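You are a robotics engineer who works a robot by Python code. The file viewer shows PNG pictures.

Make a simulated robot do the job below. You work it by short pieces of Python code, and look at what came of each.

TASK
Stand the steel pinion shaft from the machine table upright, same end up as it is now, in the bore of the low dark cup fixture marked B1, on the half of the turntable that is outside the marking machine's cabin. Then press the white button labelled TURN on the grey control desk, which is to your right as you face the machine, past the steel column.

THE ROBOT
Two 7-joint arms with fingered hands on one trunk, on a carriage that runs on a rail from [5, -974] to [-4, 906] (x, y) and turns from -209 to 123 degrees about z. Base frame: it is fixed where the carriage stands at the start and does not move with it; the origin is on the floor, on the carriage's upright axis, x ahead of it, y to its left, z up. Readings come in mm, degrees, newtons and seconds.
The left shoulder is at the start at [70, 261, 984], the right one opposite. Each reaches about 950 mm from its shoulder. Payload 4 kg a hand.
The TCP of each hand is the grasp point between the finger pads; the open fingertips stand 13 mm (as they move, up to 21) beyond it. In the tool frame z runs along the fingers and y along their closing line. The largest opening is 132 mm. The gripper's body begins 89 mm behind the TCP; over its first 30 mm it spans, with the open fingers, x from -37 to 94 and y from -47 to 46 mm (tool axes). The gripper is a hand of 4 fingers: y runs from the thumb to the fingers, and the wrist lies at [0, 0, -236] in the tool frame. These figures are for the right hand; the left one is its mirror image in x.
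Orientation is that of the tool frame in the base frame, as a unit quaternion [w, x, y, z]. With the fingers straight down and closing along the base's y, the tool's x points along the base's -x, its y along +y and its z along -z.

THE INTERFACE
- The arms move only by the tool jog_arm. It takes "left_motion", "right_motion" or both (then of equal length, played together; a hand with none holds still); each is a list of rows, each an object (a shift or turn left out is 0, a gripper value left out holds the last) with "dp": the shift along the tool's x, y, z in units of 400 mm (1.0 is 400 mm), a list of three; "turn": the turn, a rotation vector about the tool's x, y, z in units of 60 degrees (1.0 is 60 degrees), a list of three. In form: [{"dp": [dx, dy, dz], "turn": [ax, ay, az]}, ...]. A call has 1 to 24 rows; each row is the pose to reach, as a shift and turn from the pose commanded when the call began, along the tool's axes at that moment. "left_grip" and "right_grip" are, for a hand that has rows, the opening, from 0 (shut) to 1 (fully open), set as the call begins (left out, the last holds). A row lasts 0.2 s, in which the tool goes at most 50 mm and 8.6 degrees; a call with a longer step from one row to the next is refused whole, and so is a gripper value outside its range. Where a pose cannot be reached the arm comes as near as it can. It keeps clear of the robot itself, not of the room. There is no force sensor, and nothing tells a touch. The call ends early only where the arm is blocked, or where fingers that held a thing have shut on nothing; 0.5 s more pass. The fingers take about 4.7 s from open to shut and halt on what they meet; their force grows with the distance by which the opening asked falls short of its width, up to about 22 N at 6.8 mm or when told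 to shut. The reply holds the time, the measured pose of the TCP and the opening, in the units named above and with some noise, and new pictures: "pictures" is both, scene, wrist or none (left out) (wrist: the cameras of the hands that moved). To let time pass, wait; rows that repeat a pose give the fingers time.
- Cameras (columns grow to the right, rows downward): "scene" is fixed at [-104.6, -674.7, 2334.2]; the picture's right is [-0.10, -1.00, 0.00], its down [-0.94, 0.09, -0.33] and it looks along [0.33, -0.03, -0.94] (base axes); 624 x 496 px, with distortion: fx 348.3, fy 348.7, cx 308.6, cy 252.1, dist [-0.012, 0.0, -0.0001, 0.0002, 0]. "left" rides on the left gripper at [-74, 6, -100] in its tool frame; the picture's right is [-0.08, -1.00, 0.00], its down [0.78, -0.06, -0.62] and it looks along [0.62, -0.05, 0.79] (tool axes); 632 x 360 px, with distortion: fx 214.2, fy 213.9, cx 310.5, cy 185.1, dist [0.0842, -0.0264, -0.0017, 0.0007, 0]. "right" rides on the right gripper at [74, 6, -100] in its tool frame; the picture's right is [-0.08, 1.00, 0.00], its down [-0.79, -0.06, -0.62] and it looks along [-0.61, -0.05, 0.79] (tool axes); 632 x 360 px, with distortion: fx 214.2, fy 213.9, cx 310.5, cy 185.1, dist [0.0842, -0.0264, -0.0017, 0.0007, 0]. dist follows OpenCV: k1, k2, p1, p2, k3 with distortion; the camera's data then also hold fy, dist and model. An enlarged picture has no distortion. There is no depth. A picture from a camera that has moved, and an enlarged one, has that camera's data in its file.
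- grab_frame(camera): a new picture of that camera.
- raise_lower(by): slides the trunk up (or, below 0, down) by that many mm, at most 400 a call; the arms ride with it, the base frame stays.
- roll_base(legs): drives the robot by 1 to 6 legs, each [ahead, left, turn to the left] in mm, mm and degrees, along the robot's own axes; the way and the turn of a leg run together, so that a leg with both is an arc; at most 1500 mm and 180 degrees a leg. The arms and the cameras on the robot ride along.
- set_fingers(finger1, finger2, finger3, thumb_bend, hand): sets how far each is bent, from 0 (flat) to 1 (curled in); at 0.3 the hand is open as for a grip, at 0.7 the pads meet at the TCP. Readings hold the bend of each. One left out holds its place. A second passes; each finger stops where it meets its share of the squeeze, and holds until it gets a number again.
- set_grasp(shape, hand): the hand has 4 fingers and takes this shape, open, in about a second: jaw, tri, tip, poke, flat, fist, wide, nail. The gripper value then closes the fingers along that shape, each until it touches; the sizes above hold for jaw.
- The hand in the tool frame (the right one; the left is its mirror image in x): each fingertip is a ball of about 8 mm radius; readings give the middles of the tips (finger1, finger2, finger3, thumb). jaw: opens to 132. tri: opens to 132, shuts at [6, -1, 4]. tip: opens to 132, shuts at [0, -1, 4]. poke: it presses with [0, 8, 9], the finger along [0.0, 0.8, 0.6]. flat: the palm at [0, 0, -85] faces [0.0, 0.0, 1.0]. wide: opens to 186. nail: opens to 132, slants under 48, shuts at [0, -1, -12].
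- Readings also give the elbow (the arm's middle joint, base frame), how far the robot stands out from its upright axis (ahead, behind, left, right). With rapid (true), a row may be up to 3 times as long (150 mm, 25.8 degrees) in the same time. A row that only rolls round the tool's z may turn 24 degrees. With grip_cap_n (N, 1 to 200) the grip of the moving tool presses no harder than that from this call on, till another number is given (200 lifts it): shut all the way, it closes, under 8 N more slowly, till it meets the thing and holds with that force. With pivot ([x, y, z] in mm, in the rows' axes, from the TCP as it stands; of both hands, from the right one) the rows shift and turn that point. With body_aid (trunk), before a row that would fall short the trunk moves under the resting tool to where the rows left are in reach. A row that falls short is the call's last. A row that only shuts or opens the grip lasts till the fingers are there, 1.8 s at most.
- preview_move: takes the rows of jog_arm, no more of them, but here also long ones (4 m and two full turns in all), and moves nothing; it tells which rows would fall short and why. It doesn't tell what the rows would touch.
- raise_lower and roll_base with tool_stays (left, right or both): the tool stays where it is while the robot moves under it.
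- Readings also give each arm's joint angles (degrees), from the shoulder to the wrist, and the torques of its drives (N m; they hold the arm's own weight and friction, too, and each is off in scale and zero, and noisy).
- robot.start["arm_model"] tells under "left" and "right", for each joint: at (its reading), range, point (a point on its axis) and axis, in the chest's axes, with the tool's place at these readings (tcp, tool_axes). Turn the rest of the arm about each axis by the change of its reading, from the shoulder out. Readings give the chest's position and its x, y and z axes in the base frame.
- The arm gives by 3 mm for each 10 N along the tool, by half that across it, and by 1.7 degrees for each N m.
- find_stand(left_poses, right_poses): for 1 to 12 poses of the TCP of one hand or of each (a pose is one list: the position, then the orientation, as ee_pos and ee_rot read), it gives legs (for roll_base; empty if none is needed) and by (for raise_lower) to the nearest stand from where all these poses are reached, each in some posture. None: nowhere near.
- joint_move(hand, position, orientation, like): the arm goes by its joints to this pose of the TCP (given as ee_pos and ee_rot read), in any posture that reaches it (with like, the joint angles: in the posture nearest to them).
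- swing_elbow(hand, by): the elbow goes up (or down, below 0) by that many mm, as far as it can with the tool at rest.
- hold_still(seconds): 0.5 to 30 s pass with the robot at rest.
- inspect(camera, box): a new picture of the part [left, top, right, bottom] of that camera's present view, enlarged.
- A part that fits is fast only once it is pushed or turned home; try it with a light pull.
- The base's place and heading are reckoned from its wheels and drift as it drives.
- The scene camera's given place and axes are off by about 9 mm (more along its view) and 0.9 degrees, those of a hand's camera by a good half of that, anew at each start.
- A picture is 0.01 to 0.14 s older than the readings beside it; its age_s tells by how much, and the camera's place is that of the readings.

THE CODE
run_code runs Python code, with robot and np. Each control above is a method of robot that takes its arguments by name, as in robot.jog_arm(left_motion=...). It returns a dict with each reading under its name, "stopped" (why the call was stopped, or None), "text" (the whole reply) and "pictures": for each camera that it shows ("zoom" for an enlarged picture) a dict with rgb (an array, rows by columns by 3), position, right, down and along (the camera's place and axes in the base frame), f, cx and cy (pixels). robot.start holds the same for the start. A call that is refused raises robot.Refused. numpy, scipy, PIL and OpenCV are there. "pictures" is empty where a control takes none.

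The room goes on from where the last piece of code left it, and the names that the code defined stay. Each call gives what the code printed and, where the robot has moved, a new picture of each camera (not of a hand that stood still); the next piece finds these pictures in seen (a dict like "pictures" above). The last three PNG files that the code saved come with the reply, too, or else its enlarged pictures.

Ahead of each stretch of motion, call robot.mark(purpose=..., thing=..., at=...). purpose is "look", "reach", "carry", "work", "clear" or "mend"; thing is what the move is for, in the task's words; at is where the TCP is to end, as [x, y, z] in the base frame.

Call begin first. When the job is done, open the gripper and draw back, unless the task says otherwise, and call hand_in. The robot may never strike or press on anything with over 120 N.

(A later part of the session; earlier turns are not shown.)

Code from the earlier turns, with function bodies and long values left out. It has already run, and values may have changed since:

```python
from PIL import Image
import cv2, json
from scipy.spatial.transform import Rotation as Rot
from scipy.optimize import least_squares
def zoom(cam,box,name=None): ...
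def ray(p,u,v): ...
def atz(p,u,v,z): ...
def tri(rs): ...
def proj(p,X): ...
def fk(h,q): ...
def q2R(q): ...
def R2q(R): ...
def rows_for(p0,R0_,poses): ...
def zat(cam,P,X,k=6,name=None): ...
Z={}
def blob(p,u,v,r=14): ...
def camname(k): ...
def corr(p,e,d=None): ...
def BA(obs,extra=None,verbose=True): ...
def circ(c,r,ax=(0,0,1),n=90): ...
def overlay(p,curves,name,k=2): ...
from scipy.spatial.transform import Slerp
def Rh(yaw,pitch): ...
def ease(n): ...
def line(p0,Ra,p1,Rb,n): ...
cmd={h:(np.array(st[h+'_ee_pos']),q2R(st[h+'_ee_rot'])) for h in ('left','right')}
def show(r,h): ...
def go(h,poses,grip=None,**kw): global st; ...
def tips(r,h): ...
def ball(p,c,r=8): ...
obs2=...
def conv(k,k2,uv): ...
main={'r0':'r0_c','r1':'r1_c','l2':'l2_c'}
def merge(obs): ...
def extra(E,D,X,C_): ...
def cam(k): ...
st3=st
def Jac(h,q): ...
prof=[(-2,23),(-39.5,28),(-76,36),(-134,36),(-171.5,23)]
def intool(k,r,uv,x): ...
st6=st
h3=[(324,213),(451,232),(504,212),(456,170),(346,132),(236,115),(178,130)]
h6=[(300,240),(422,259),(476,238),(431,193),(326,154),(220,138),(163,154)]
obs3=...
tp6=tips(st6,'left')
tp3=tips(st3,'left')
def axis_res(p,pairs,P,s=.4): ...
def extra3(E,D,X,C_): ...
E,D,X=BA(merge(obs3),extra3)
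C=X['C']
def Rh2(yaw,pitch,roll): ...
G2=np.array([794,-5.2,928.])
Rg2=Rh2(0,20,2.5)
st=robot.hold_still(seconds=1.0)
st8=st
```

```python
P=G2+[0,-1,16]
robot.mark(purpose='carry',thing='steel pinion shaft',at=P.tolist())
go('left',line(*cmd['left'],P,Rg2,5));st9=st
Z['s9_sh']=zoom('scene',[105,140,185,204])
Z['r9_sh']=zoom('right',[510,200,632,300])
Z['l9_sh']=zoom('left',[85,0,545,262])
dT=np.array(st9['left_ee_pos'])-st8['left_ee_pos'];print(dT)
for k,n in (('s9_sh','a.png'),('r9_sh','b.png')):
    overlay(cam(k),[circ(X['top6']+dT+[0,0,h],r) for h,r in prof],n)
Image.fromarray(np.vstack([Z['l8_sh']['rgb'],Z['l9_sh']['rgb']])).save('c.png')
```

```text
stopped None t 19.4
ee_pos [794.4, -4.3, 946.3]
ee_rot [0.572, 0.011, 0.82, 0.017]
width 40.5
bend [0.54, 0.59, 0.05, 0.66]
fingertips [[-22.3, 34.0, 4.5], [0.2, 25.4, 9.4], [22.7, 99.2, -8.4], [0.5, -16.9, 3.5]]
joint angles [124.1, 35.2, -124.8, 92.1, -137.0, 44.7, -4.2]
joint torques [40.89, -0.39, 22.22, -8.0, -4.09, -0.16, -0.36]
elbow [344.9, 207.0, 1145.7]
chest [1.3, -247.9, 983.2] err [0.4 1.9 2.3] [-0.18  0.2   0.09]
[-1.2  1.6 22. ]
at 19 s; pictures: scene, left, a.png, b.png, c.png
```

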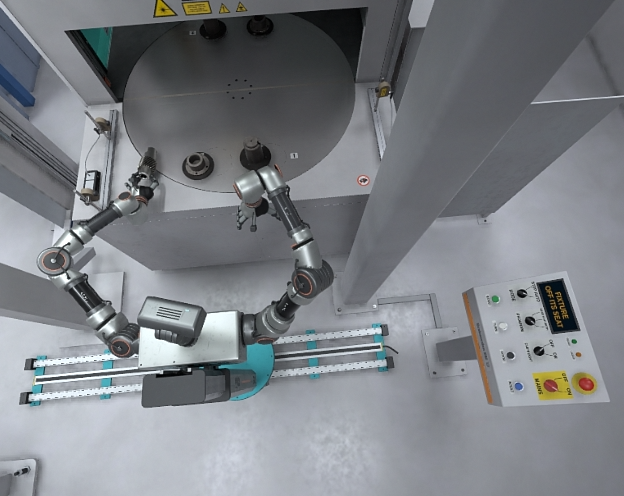

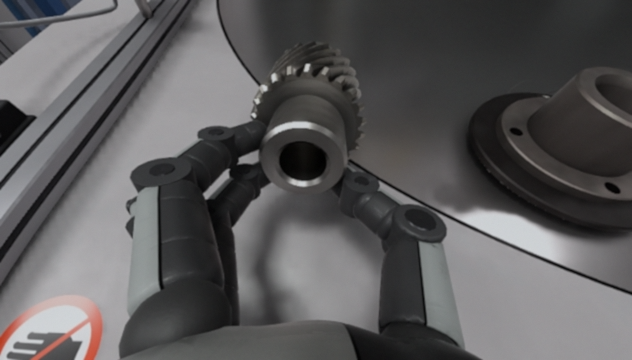

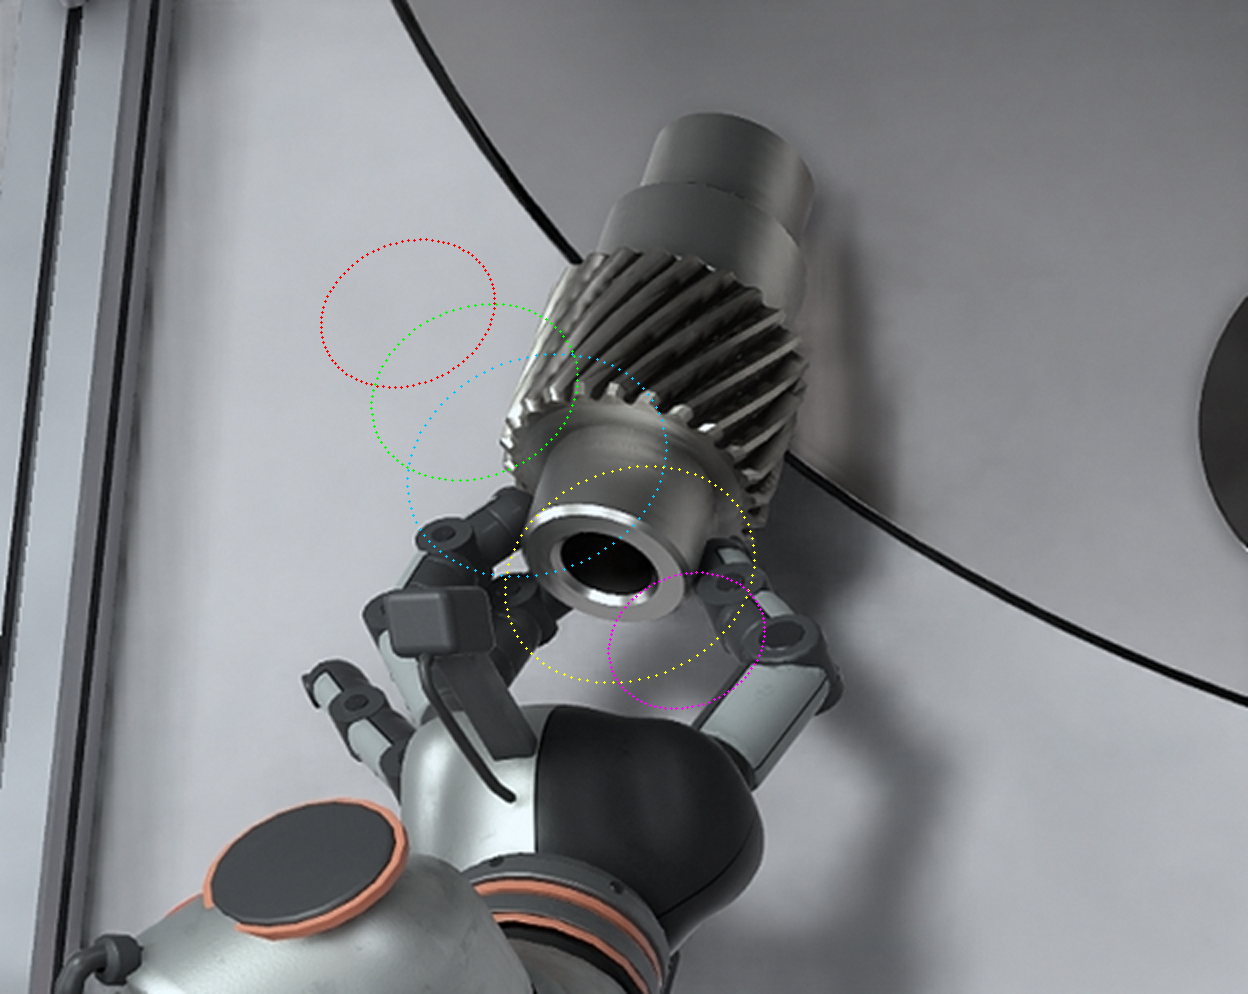

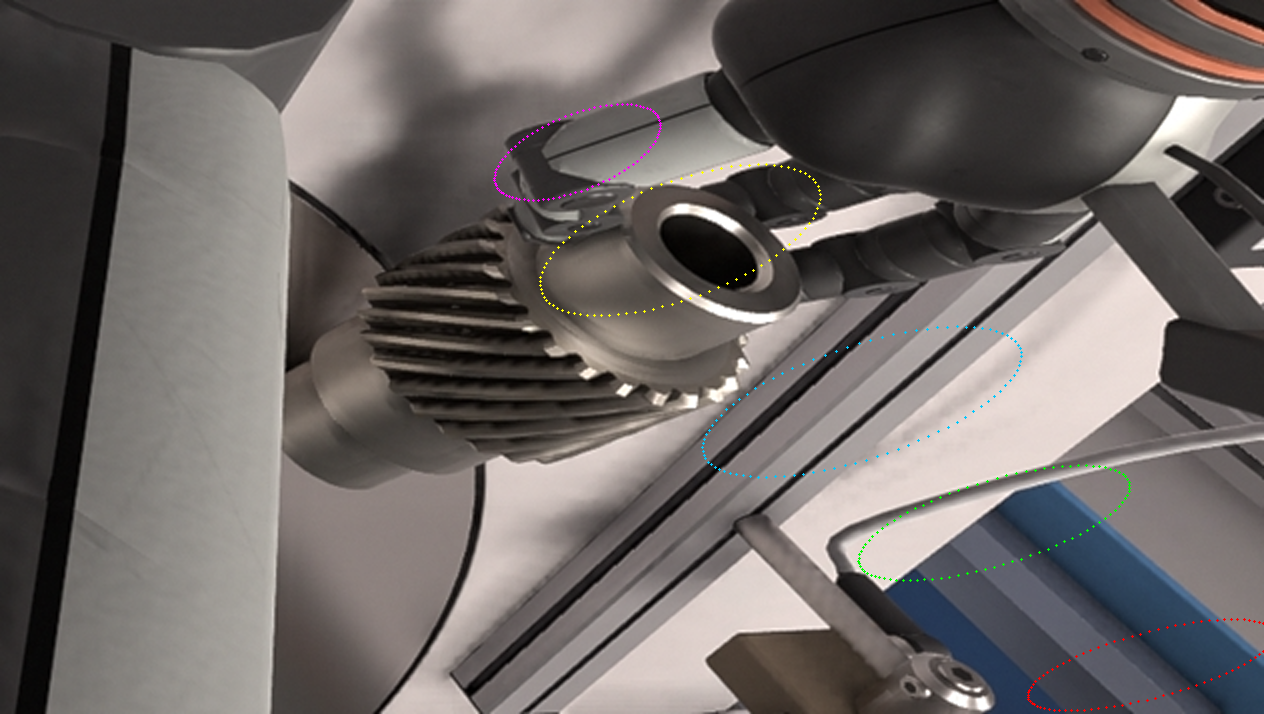

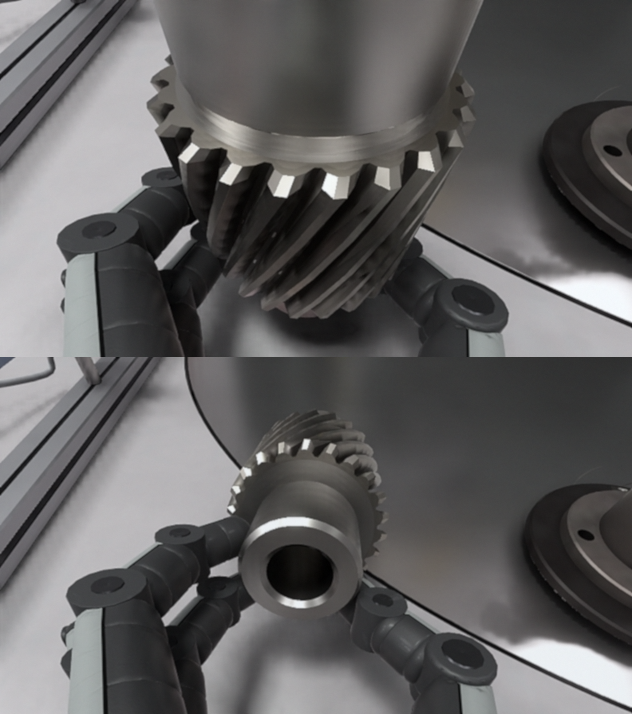

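```python
Z['s10']=zoom('scene',[105,140,185,204]);Z['r10']=zoom('right',[510,200,632,300]);Z['l10']=zoom('left',[85,0,545,262])
print('moved since',np.abs(Z['s10']['rgb'].astype(float)-Z['s9_sh']['rgb']).mean())
B9=tri([ray(cam('s9_sh'),303.5,282),ray(cam('r9_sh'),357.5,124.5),ray(cam('l9_sh'),301,214.5)]);print(B9)
LEN=174.
prof=[(-2,22.7),(-39.5,27.7),(-76,36),(-134,36),(-172,22.7)]
def axv(az,el): az,el=np.radians([az,el]);return np.array([np.cos(el)*np.cos(az),np.cos(el)*np.sin(az),np.sin(el)])
def shaft(B,a): return [circ(B+a*(LEN+h),r,a) for h,r in prof]
def fitshaft(edge,B0,a0,prior=None):
    e1=np.cross(a0,[0,1,0.]);e1/=np.linalg.norm(e1);e2=np.cross(a0,e1)
    def un(x):
        a=a0+np.radians(x[3])*e1+np.radians(x[4])*e2;return x[:3],a/np.linalg.norm(a)
    def f(x):
        B,a=un(x);r=[]
        for k,h,rad,uvs,s in edge:
            p=cam(k)
            if rad==0: r+=list((proj(p,B+a*(LEN+h))[0]-uvs[0])/s);continue
            c=proj(p,circ(B+a*(LEN+h),rad,a,240)).astype(np.float32)
            r+=[cv2.pointPolygonTest(c,(float(u),float(v)),True)/s for u,v in uvs]
        if prior: r+=list(prior(B,a))
        return np.array(r)
    s=least_squares(f,np.r_[B0,0,0],jac=lambda x:np.array([(f(x+d)-f(x-d))/.1 for d in np.eye(5)*.05]).T)
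    print('res',s.fun.round(1));return un(s.x)
B,A=fitshaft([('s9_sh',-174,0,[(303.5,282)],1),('r9_sh',-174,0,[(357.5,124.5)],2),('l9_sh',-174,0,[(301,214.5)],2),
 ('s9_sh',-2,22.7,[(331,66),(357,56.5),(385,65),(407,92)],1),('s9_sh',-39.5,27.7,[(310,101),(340,90.5),(380,106)],1)],B9[0],axv(-5,-22))
print(B,A,B+LEN*A,np.degrees([np.arctan2(A[1],A[0]),np.arcsin(A[2])]))
for t in tips(st9,'left'): d=t-B;print(t,d@A,np.linalg.norm(np.cross(d,A)))
for k,n in (('s10','a.png'),('r10','b.png'),('l10','c.png')): overlay(cam(k),shaft(B,A),n)
```

```text
moved since 0.7984445132332456
(array([786.51,   1.16, 967.61]), [np.float64(0.9722153143093478), np.float64(2.312926269264662), np.float64(1.5761936021469236)])
res [-1.   0.2 -1.1  2.1  0.2  1.5 -0.2 -0.2 -0.4 -0.5  0.1 -0.2  1.5]
[786.76   0.79 968.08] [ 0.96 -0.05 -0.27] [954.23  -7.37 921.58] [ -2.79 -15.5 ]
[806.28  28.9  967.03] 17.748685117716924 29.279394181624784
[803.12  21.23 943.9 ] 21.25113596471434 28.61179298654013
[778.54  95.54 931.93] -2.6934264188610033 101.70819274828268
[797.54 -21.11 943.94] 17.85505432359756 29.330765279166762
at 19 s; pictures: a.png, b.png, c.png
```

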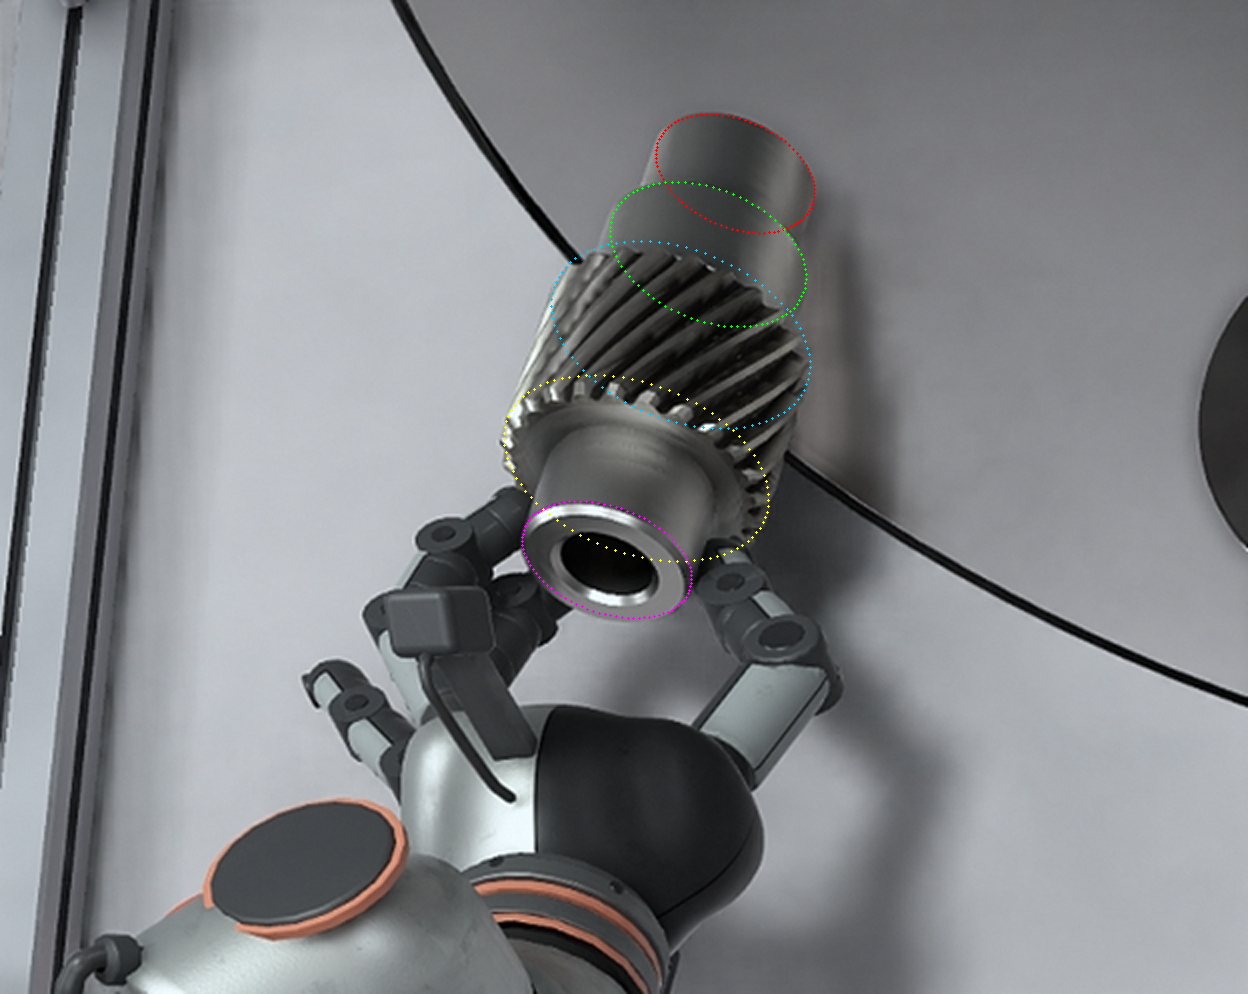

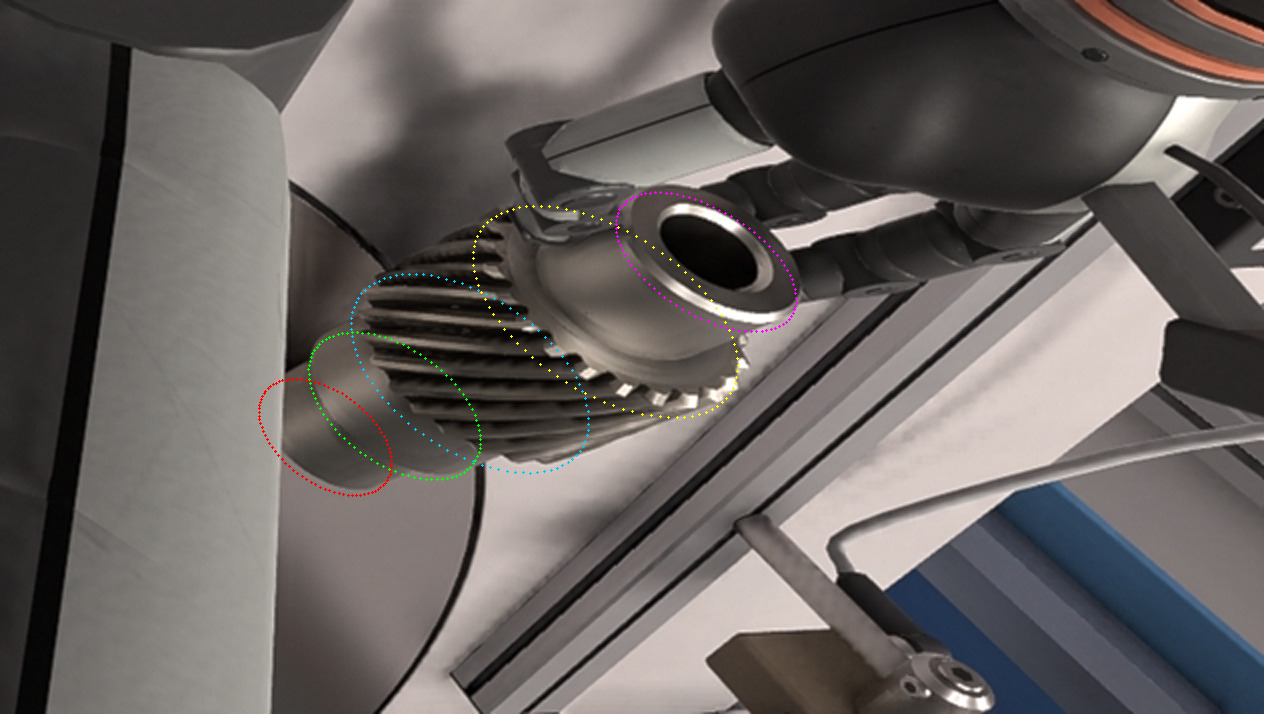

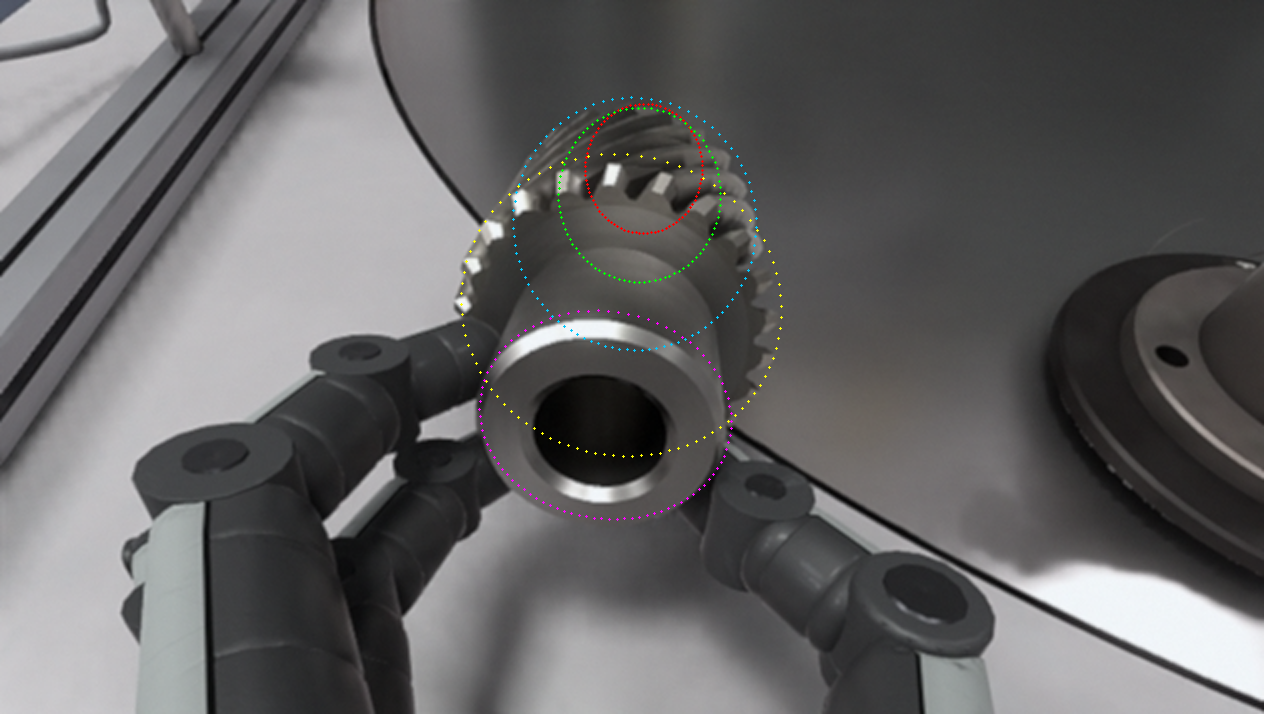

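```python
P=np.array([791,-6.2,926.]);Rl=Rh2(0,26,2.5)
robot.mark(purpose='mend',thing='steel pinion shaft',at=P.tolist())
st=robot.set_fingers(finger1=0.52,finger2=0.565,thumb_bend=0.625,hand='left');show(st,'left')
go('left',line(*cmd['left'],P,Rl,7));print(tips(st,'left'))
Z['s11']=zoom('scene',[105,140,185,204],'a.png');Z['r11']=zoom('right',[500,190,622,290],'b.png')
```

```text
stopped None t 20.7
ee_pos [793.9, -4.9, 945.5]
ee_rot [0.576, 0.014, 0.817, 0.017]
width 52.5
bend [0.52, 0.53, 0.05, 0.62]
fingertips [[-22.5, 38.2, 4.7], [0.5, 35.1, 7.2], [22.7, 99.2, -8.4], [0.2, -24.9, 5.0]]
joint angles [123.8, 35.3, -124.6, 92.3, -137.9, 44.7, -3.9]
joint torques [25.99, -1.31, 11.01, -3.15, -0.21, -0.04, -0.23]
elbow [344.8, 204.4, 1147.9]
chest [-0.0, -248.3, 984.1] err [-0.1  1.3  1.5] [ 0.02 -0.36 -0.2 ]
stopped None t 22.5
ee_pos [790.9, -2.2, 927.7]
ee_rot [0.534, 0.01, 0.845, 0.02]
width 51.5
bend [0.51, 0.55, 0.05, 0.61]
fingertips [[-22.8, 38.9, 4.8], [0.1, 32.2, 7.6], [22.7, 99.2, -8.4], [0.1, -23.2, 4.4]]
joint angles [122.2, 35.6, -123.2, 89.6, -129.1, 44.7, -12.3]
joint torques [25.09, -3.98, 13.27, -1.67, 0.09, -1.25, -0.16]
elbow [350.0, 205.9, 1137.8]
chest [-0.4, -247.9, 983.9] err [-0.1  4.   1.7] [ 0.05 -0.59  0.23]
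[[804.85  35.9  947.95]
 [797.58  30.15 925.78]
 [773.13  97.58 915.23]
 [794.93 -25.27 924.69]]
at 22 s; pictures: scene, left, a.png, b.png
```

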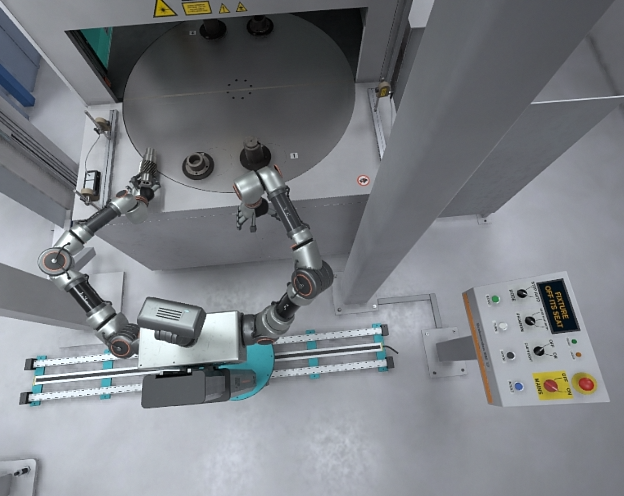

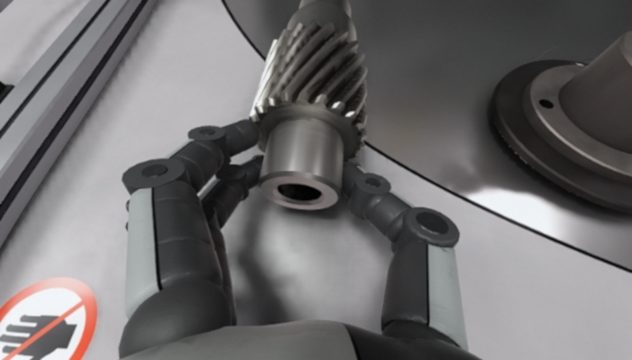

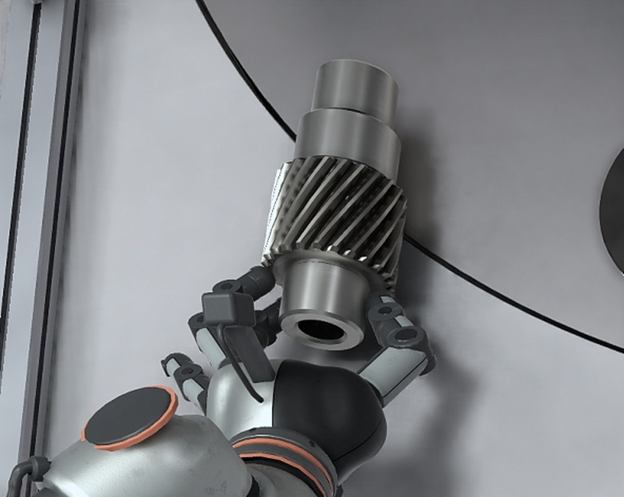

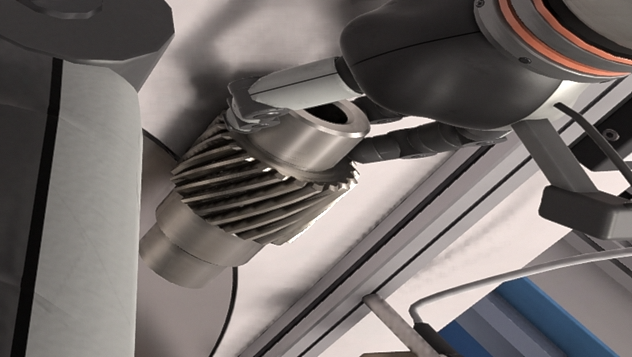

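```python
st=robot.set_fingers(finger1=0.46,finger2=0.49,thumb_bend=0.53,hand='left');show(st,'left')
a=zoom('scene',[105,140,185,204]);la=zoom('left',[85,0,545,262])
st=robot.hold_still(seconds=1.5)
b=zoom('scene',[105,140,185,204]);lb=zoom('left',[85,0,545,262])
Image.fromarray(np.hstack([a['rgb'],b['rgb']])).save('a.png')
Image.fromarray(np.vstack([la['rgb'],lb['rgb']])).save('b.png')
print(tips(st,'left'))
```

```text
stopped None t 23.5
ee_pos [792.9, -5.2, 925.4]
ee_rot [0.53, 0.01, 0.847, 0.021]
width 74.7
bend [0.45, 0.49, 0.05, 0.53]
fingertips [[-23.2, 49.4, 5.1], [0.2, 43.0, 6.1], [22.7, 99.2, -8.4], [0.3, -37.9, 3.7]]
joint angles [122.1, 35.3, -123.3, 89.1, -128.2, 44.6, -12.9]
joint torques [28.28, -0.7, 12.91, -3.35, -0.64, -0.13, -0.27]
elbow [348.7, 206.7, 1140.0]
chest [0.4, -248.4, 983.9] err [ 1.9  1.  -0.6] [ 0.15 -0.08  0.3 ]
[[807.15  41.57 946.27]
 [797.33  38.18 925.41]
 [774.79  94.67 913.36]
 [796.2  -42.85 921.86]]
at 25 s; pictures: scene, left, a.png, b.png
```

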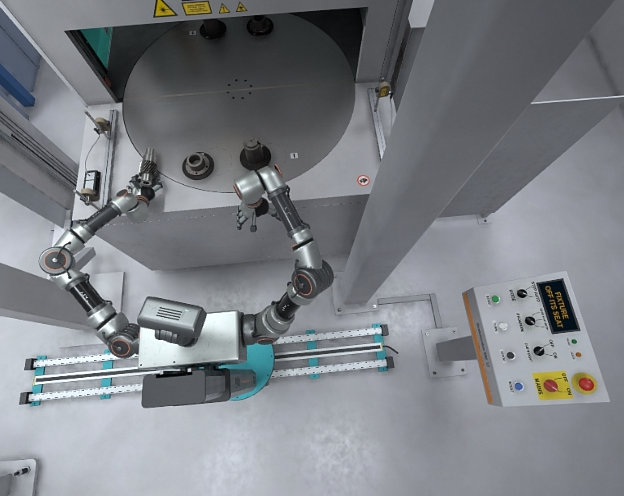

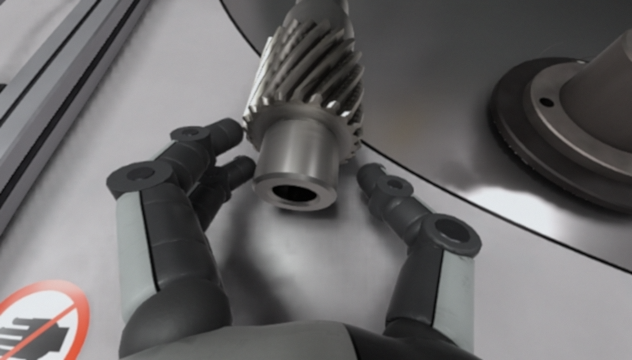

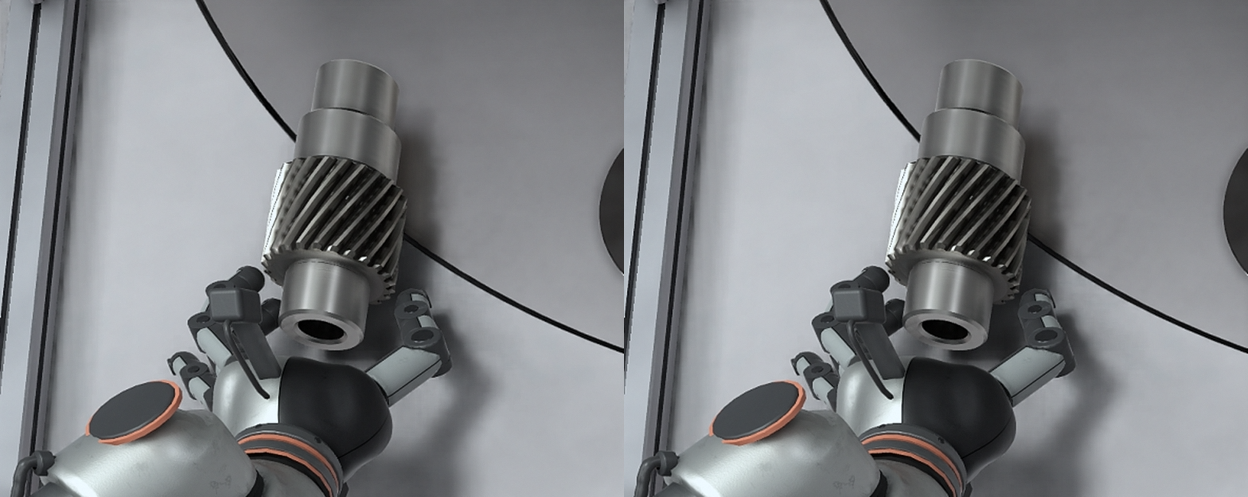

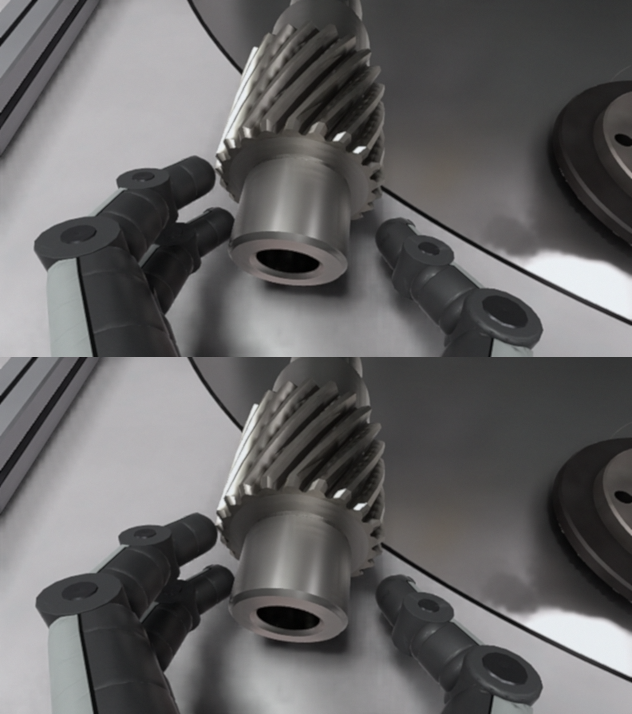

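```python
Z['s12']=b;Z['l12']=lb
prof=[(-2,22.7),(-39.5,27.7),(-76.5,35.3),(-132.5,35.3),(-172,22.7)]
B,A=fitshaft([('s12',-174,0,[(321,329.5)],1),('l12',-174,0,[(286.5,261)],2),('r11',-174,0,[(332,114)],3),
 ('s12',-2,22.7,[(320,66),(345,59.5),(375,64),(396,79)],1),('s12',-39.5,27.7,[(304,117),(335,109),(380,119)],1)],np.array([780,1,934.]),axv(-3,0.1),prior=lambda B,a:[a[2]/.005])
print(B,A,B+LEN*A,np.degrees([np.arctan2(A[1],A[0]),np.arcsin(A[2])]))
for k,n in (('s12','a.png'),('l12','b.png')): overlay(cam(k),shaft(B,A),n)
def curve(pts,Ra,Rb,n,lag=1.0):
    pts=[np.array(p,float) for p in pts];sl=Slerp([0,1],Rot.from_matrix([Ra,Rb]));out=[]
    for s in ease(n):
        q=pts
        while len(q)>1:q=[q[i]*(1-s)+q[i+1]*s for i in range(len(q)-1)]
        out.append((q[0],sl(min(s,1)**lag).as_matrix()))
    return out
P=np.array([830,-2,1030.])
poses=curve([cmd['left'][0],[775,-4,1000],P],cmd['left'][1],Rh(-3,50),9)
print(robot.preview_move(left_motion=rows_for(*cmd['left'],poses))['text'])
robot.mark(purpose='mend',thing='steel pinion shaft',at=P.tolist())
go('left',poses)
```

```text
res [-1.9  0.   1.6  1.4 -2.7 -1.8 -1.3  0.8 -1.  -0.3  0.8  2.1 -0.4 -0.3]
[773.69   4.03 937.53] [ 1.   -0.08 -0.  ] [947.13  -9.94 937.3 ] [-4.6  -0.07]
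every row is in reach
left fingertips at the last pose, as now bent (base frame): [[853.0, 47.0, 1041.0], [836.0, 43.0, 1026.0], [812.0, 100.0, 1022.0], [831.0, -38.0, 1027.0]]
stopped None t 27.2
ee_pos [830.6, 0.3, 1028.7]
ee_rot [0.341, 0.024, 0.94, -0.009]
width 74.2
bend [0.46, 0.49, 0.05, 0.53]
fingertips [[-23.1, 47.5, 5.0], [-0.2, 43.2, 5.2], [22.7, 99.2, -8.4], [0.3, -37.9, 3.7]]
joint angles [119.1, 24.8, -112.7, 45.8, -75.5, 63.2, -73.1]
joint torques [32.7, 0.14, 9.07, -2.75, 0.59, -0.66, -0.18]
elbow [381.4, 144.0, 1144.1]
chest [0.4, -248.4, 983.9] err [ 0.6  2.3 -1.3] [-0.03  0.12  0.06]
at 27 s; pictures: scene, left, a.png, b.png
```

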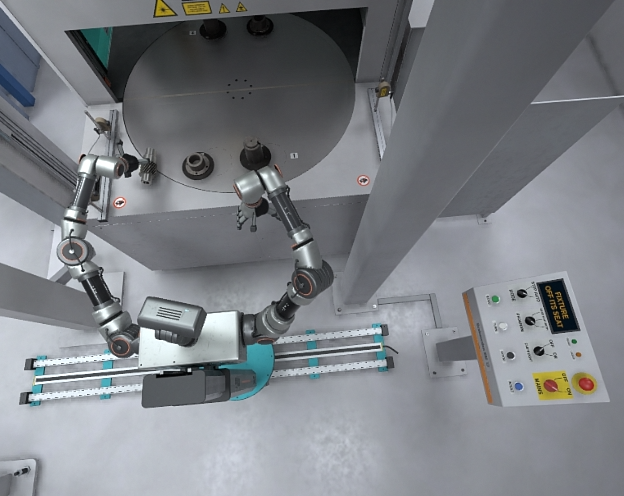

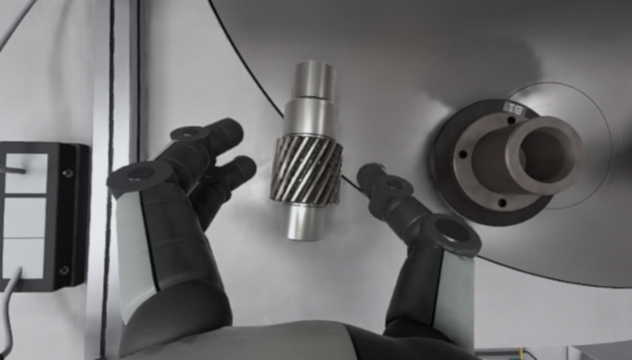

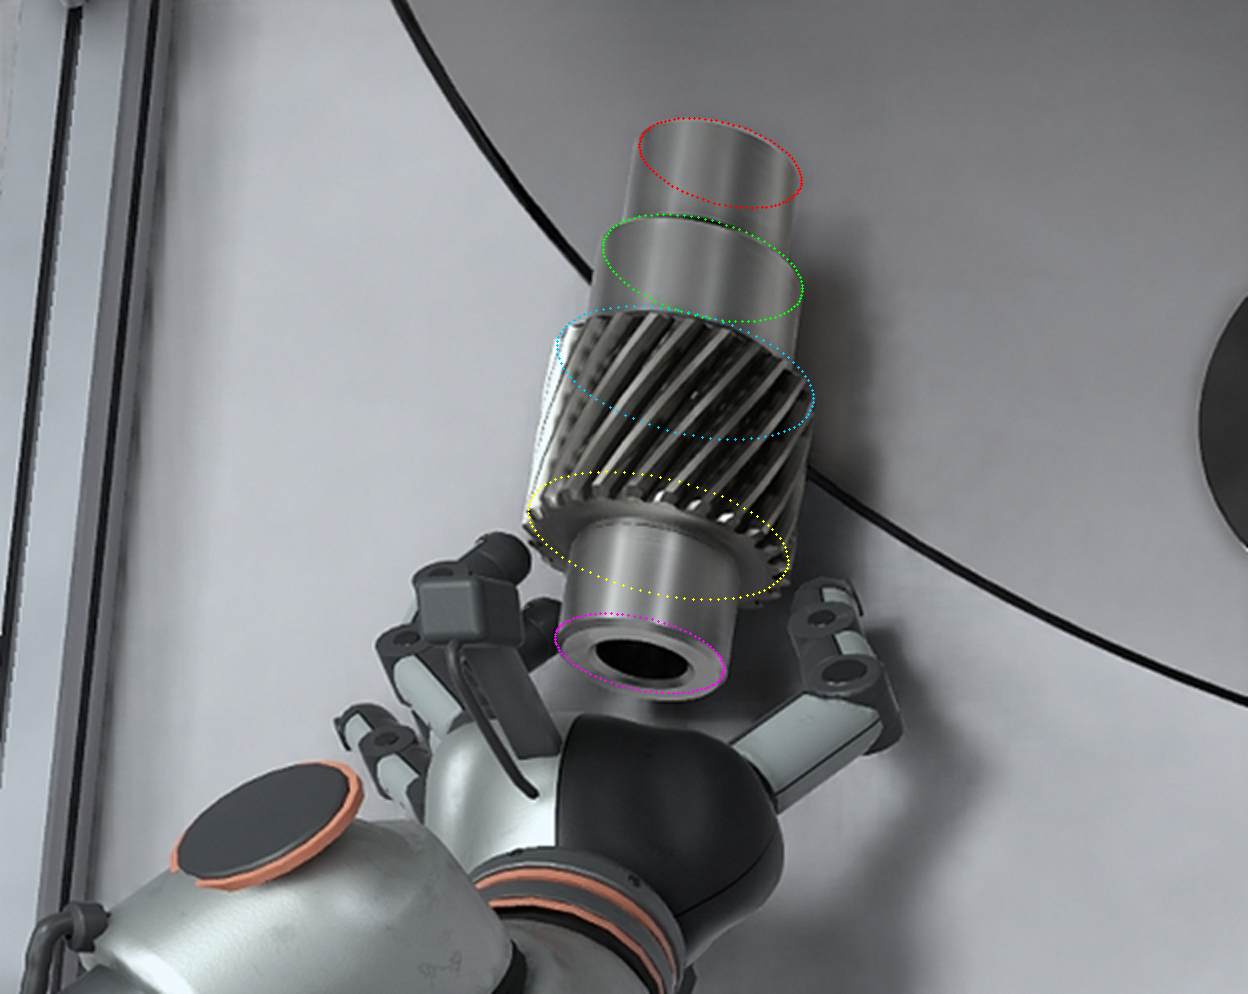

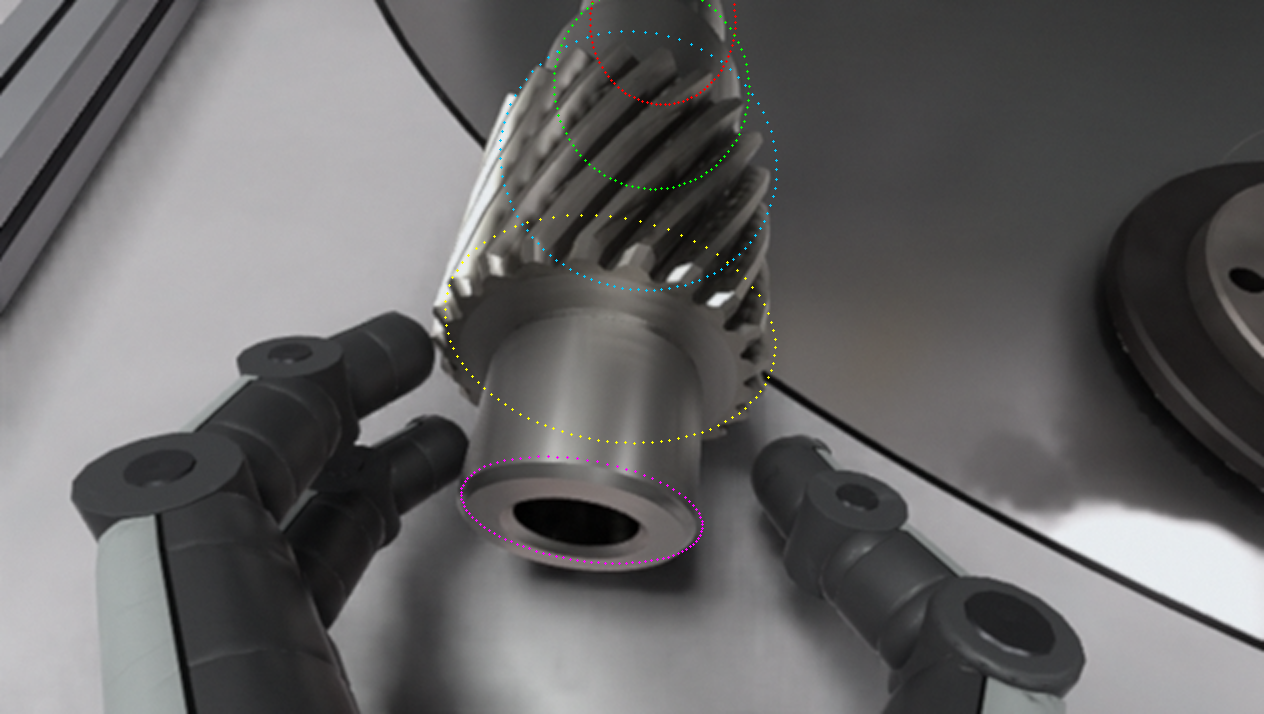

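```python
st13=st
Z['l13']=zoom('left',[135,50,486,250]);Z['l13_cup']=zoom('left',[400,92,632,232],'c.png')
Z['s13']=zoom('scene',[105,140,185,204]);Z['r13']=zoom('right',[500,190,622,290])
B=np.array([775.,3.5,934.5]);A=axv(-3.8,0.01)
overlay(cam('l13'),shaft(B,A),'a.png',3);overlay(cam('r13'),shaft(B,A),'b.png')
```

```text
at 27 s; pictures: c.png, a.png, b.png
```

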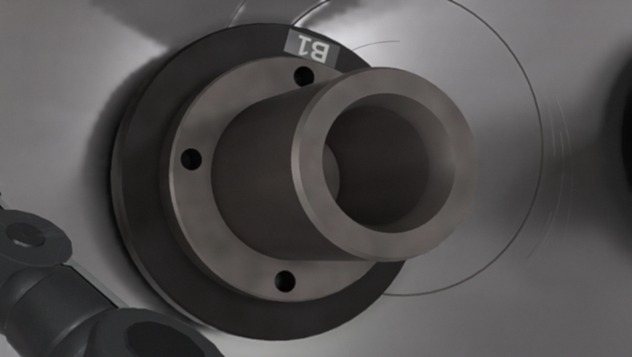

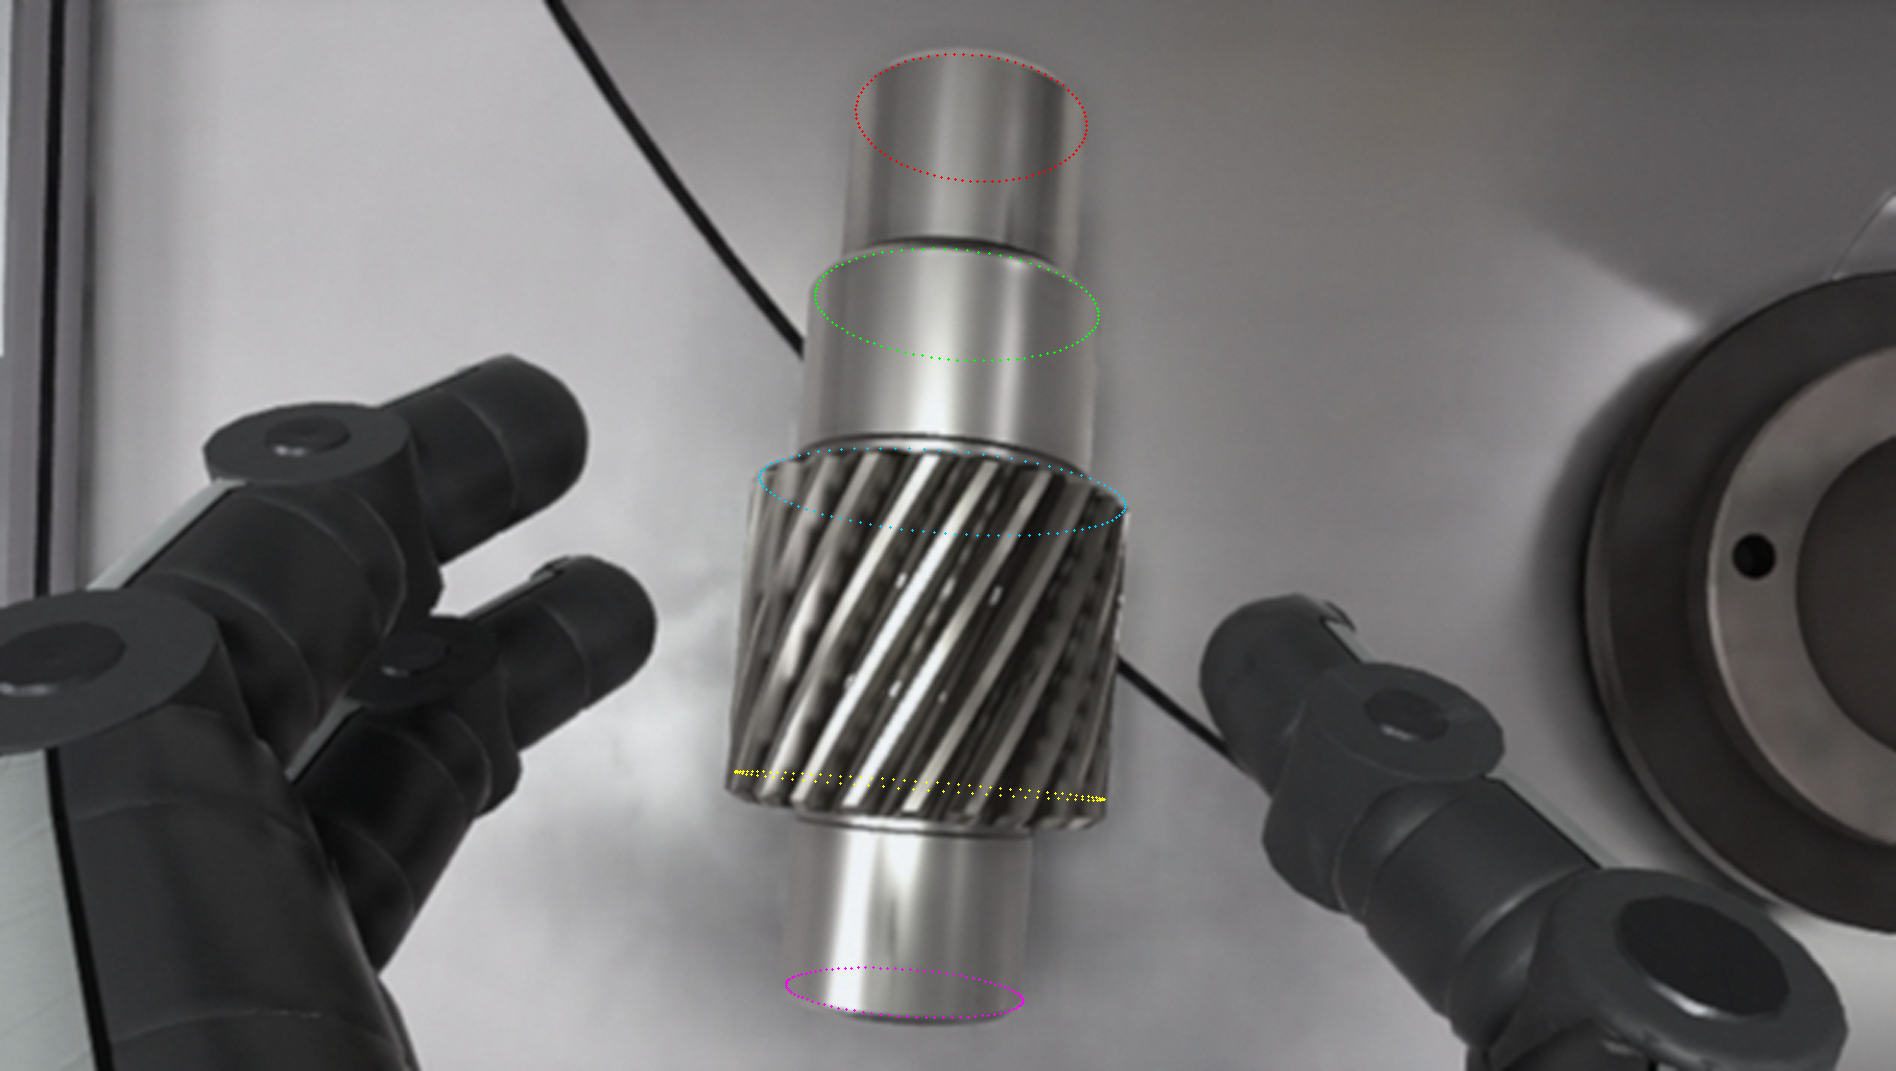

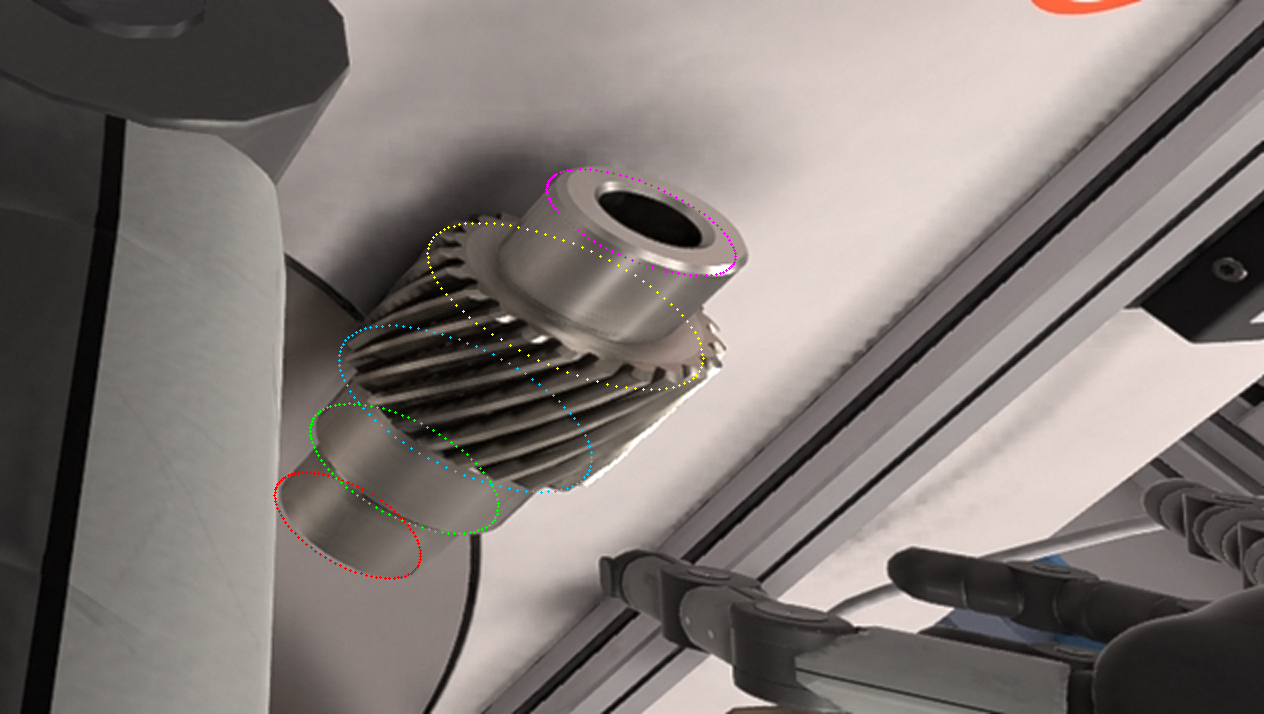

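```python
prof=[(-2,23),(-39.5,28),(-76,36),(-136,36),(-172,23)]
B=np.array([775.,3.8,935]);A=axv(-3.8,0.0)
PIN=B+154*A;print(PIN)
robot.mark(purpose='mend',thing='steel pinion shaft',at=PIN.tolist())
st=robot.roll_base(legs=[[0,0,-26]],tool_stays='left');show(st,'left');print(st['chest axes'],st['robot x, y, heading'],st['right_ee_pos'])
st=robot.set_grasp(shape='tip',hand='left');show(st,'left')
Z['l14_cup']=zoom('left',[400,92,632,232])
for k,n in (('l13_cup','a.png'),('l14_cup','b.png')):
    overlay(cam(k),[circ(X['C'],26.5)]+[circ(X[c],5,n=20) for c in ('c2','c3')],n)
```

```text
[928.66  -6.41 935.  ]
stopped None t 31.6
ee_pos [829.9, 0.4, 1029.8]
ee_rot [0.343, 0.022, 0.939, -0.01]
width 74.2
bend [0.46, 0.49, 0.05, 0.53]
fingertips [[-23.1, 47.5, 5.0], [-0.2, 43.2, 5.2], [22.7, 99.2, -8.4], [0.3, -37.9, 3.7]]
joint angles [143.7, 66.7, -124.9, 76.7, -93.8, 74.2, -61.1]
joint torques [19.57, -10.98, 13.49, -1.5, 0.35, -0.52, -0.13]
elbow [425.5, 200.6, 1110.4]
chest [1.0, -250.1, 984.9] err [-0.1  2.4 -0.2] [-0.22 -0.13  0.24]
[[0.8991, -0.4378, -0.0001], [0.4378, 0.8991, 0.0], [0.0001, 0.0, 1.0]] [3.7, -247.7, -25.6] [263.2, -690.4, 1180.0]
stopped None t 32.5
ee_pos [829.9, 0.2, 1029.9]
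ee_rot [0.343, 0.022, 0.939, -0.01]
width 132.2
bend [0.04, 0.31, 0.01, 0.31]
fingertips [[-23.5, 99.8, -9.9], [-0.3, 72.4, 6.0], [22.5, 103.0, -12.4], [0.6, -72.5, 5.7]]
joint angles [143.7, 66.7, -124.9, 76.7, -93.8, 74.2, -61.1]
joint torques [18.45, -12.24, 12.93, -1.83, 0.39, -0.52, -0.31]
elbow [425.5, 200.6, 1110.4]
chest [1.0, -250.1, 984.9] err [-0.1  2.2 -0.1] [-0.22 -0.13  0.24]
at 32 s; pictures: scene, right, left, a.png, b.png
```

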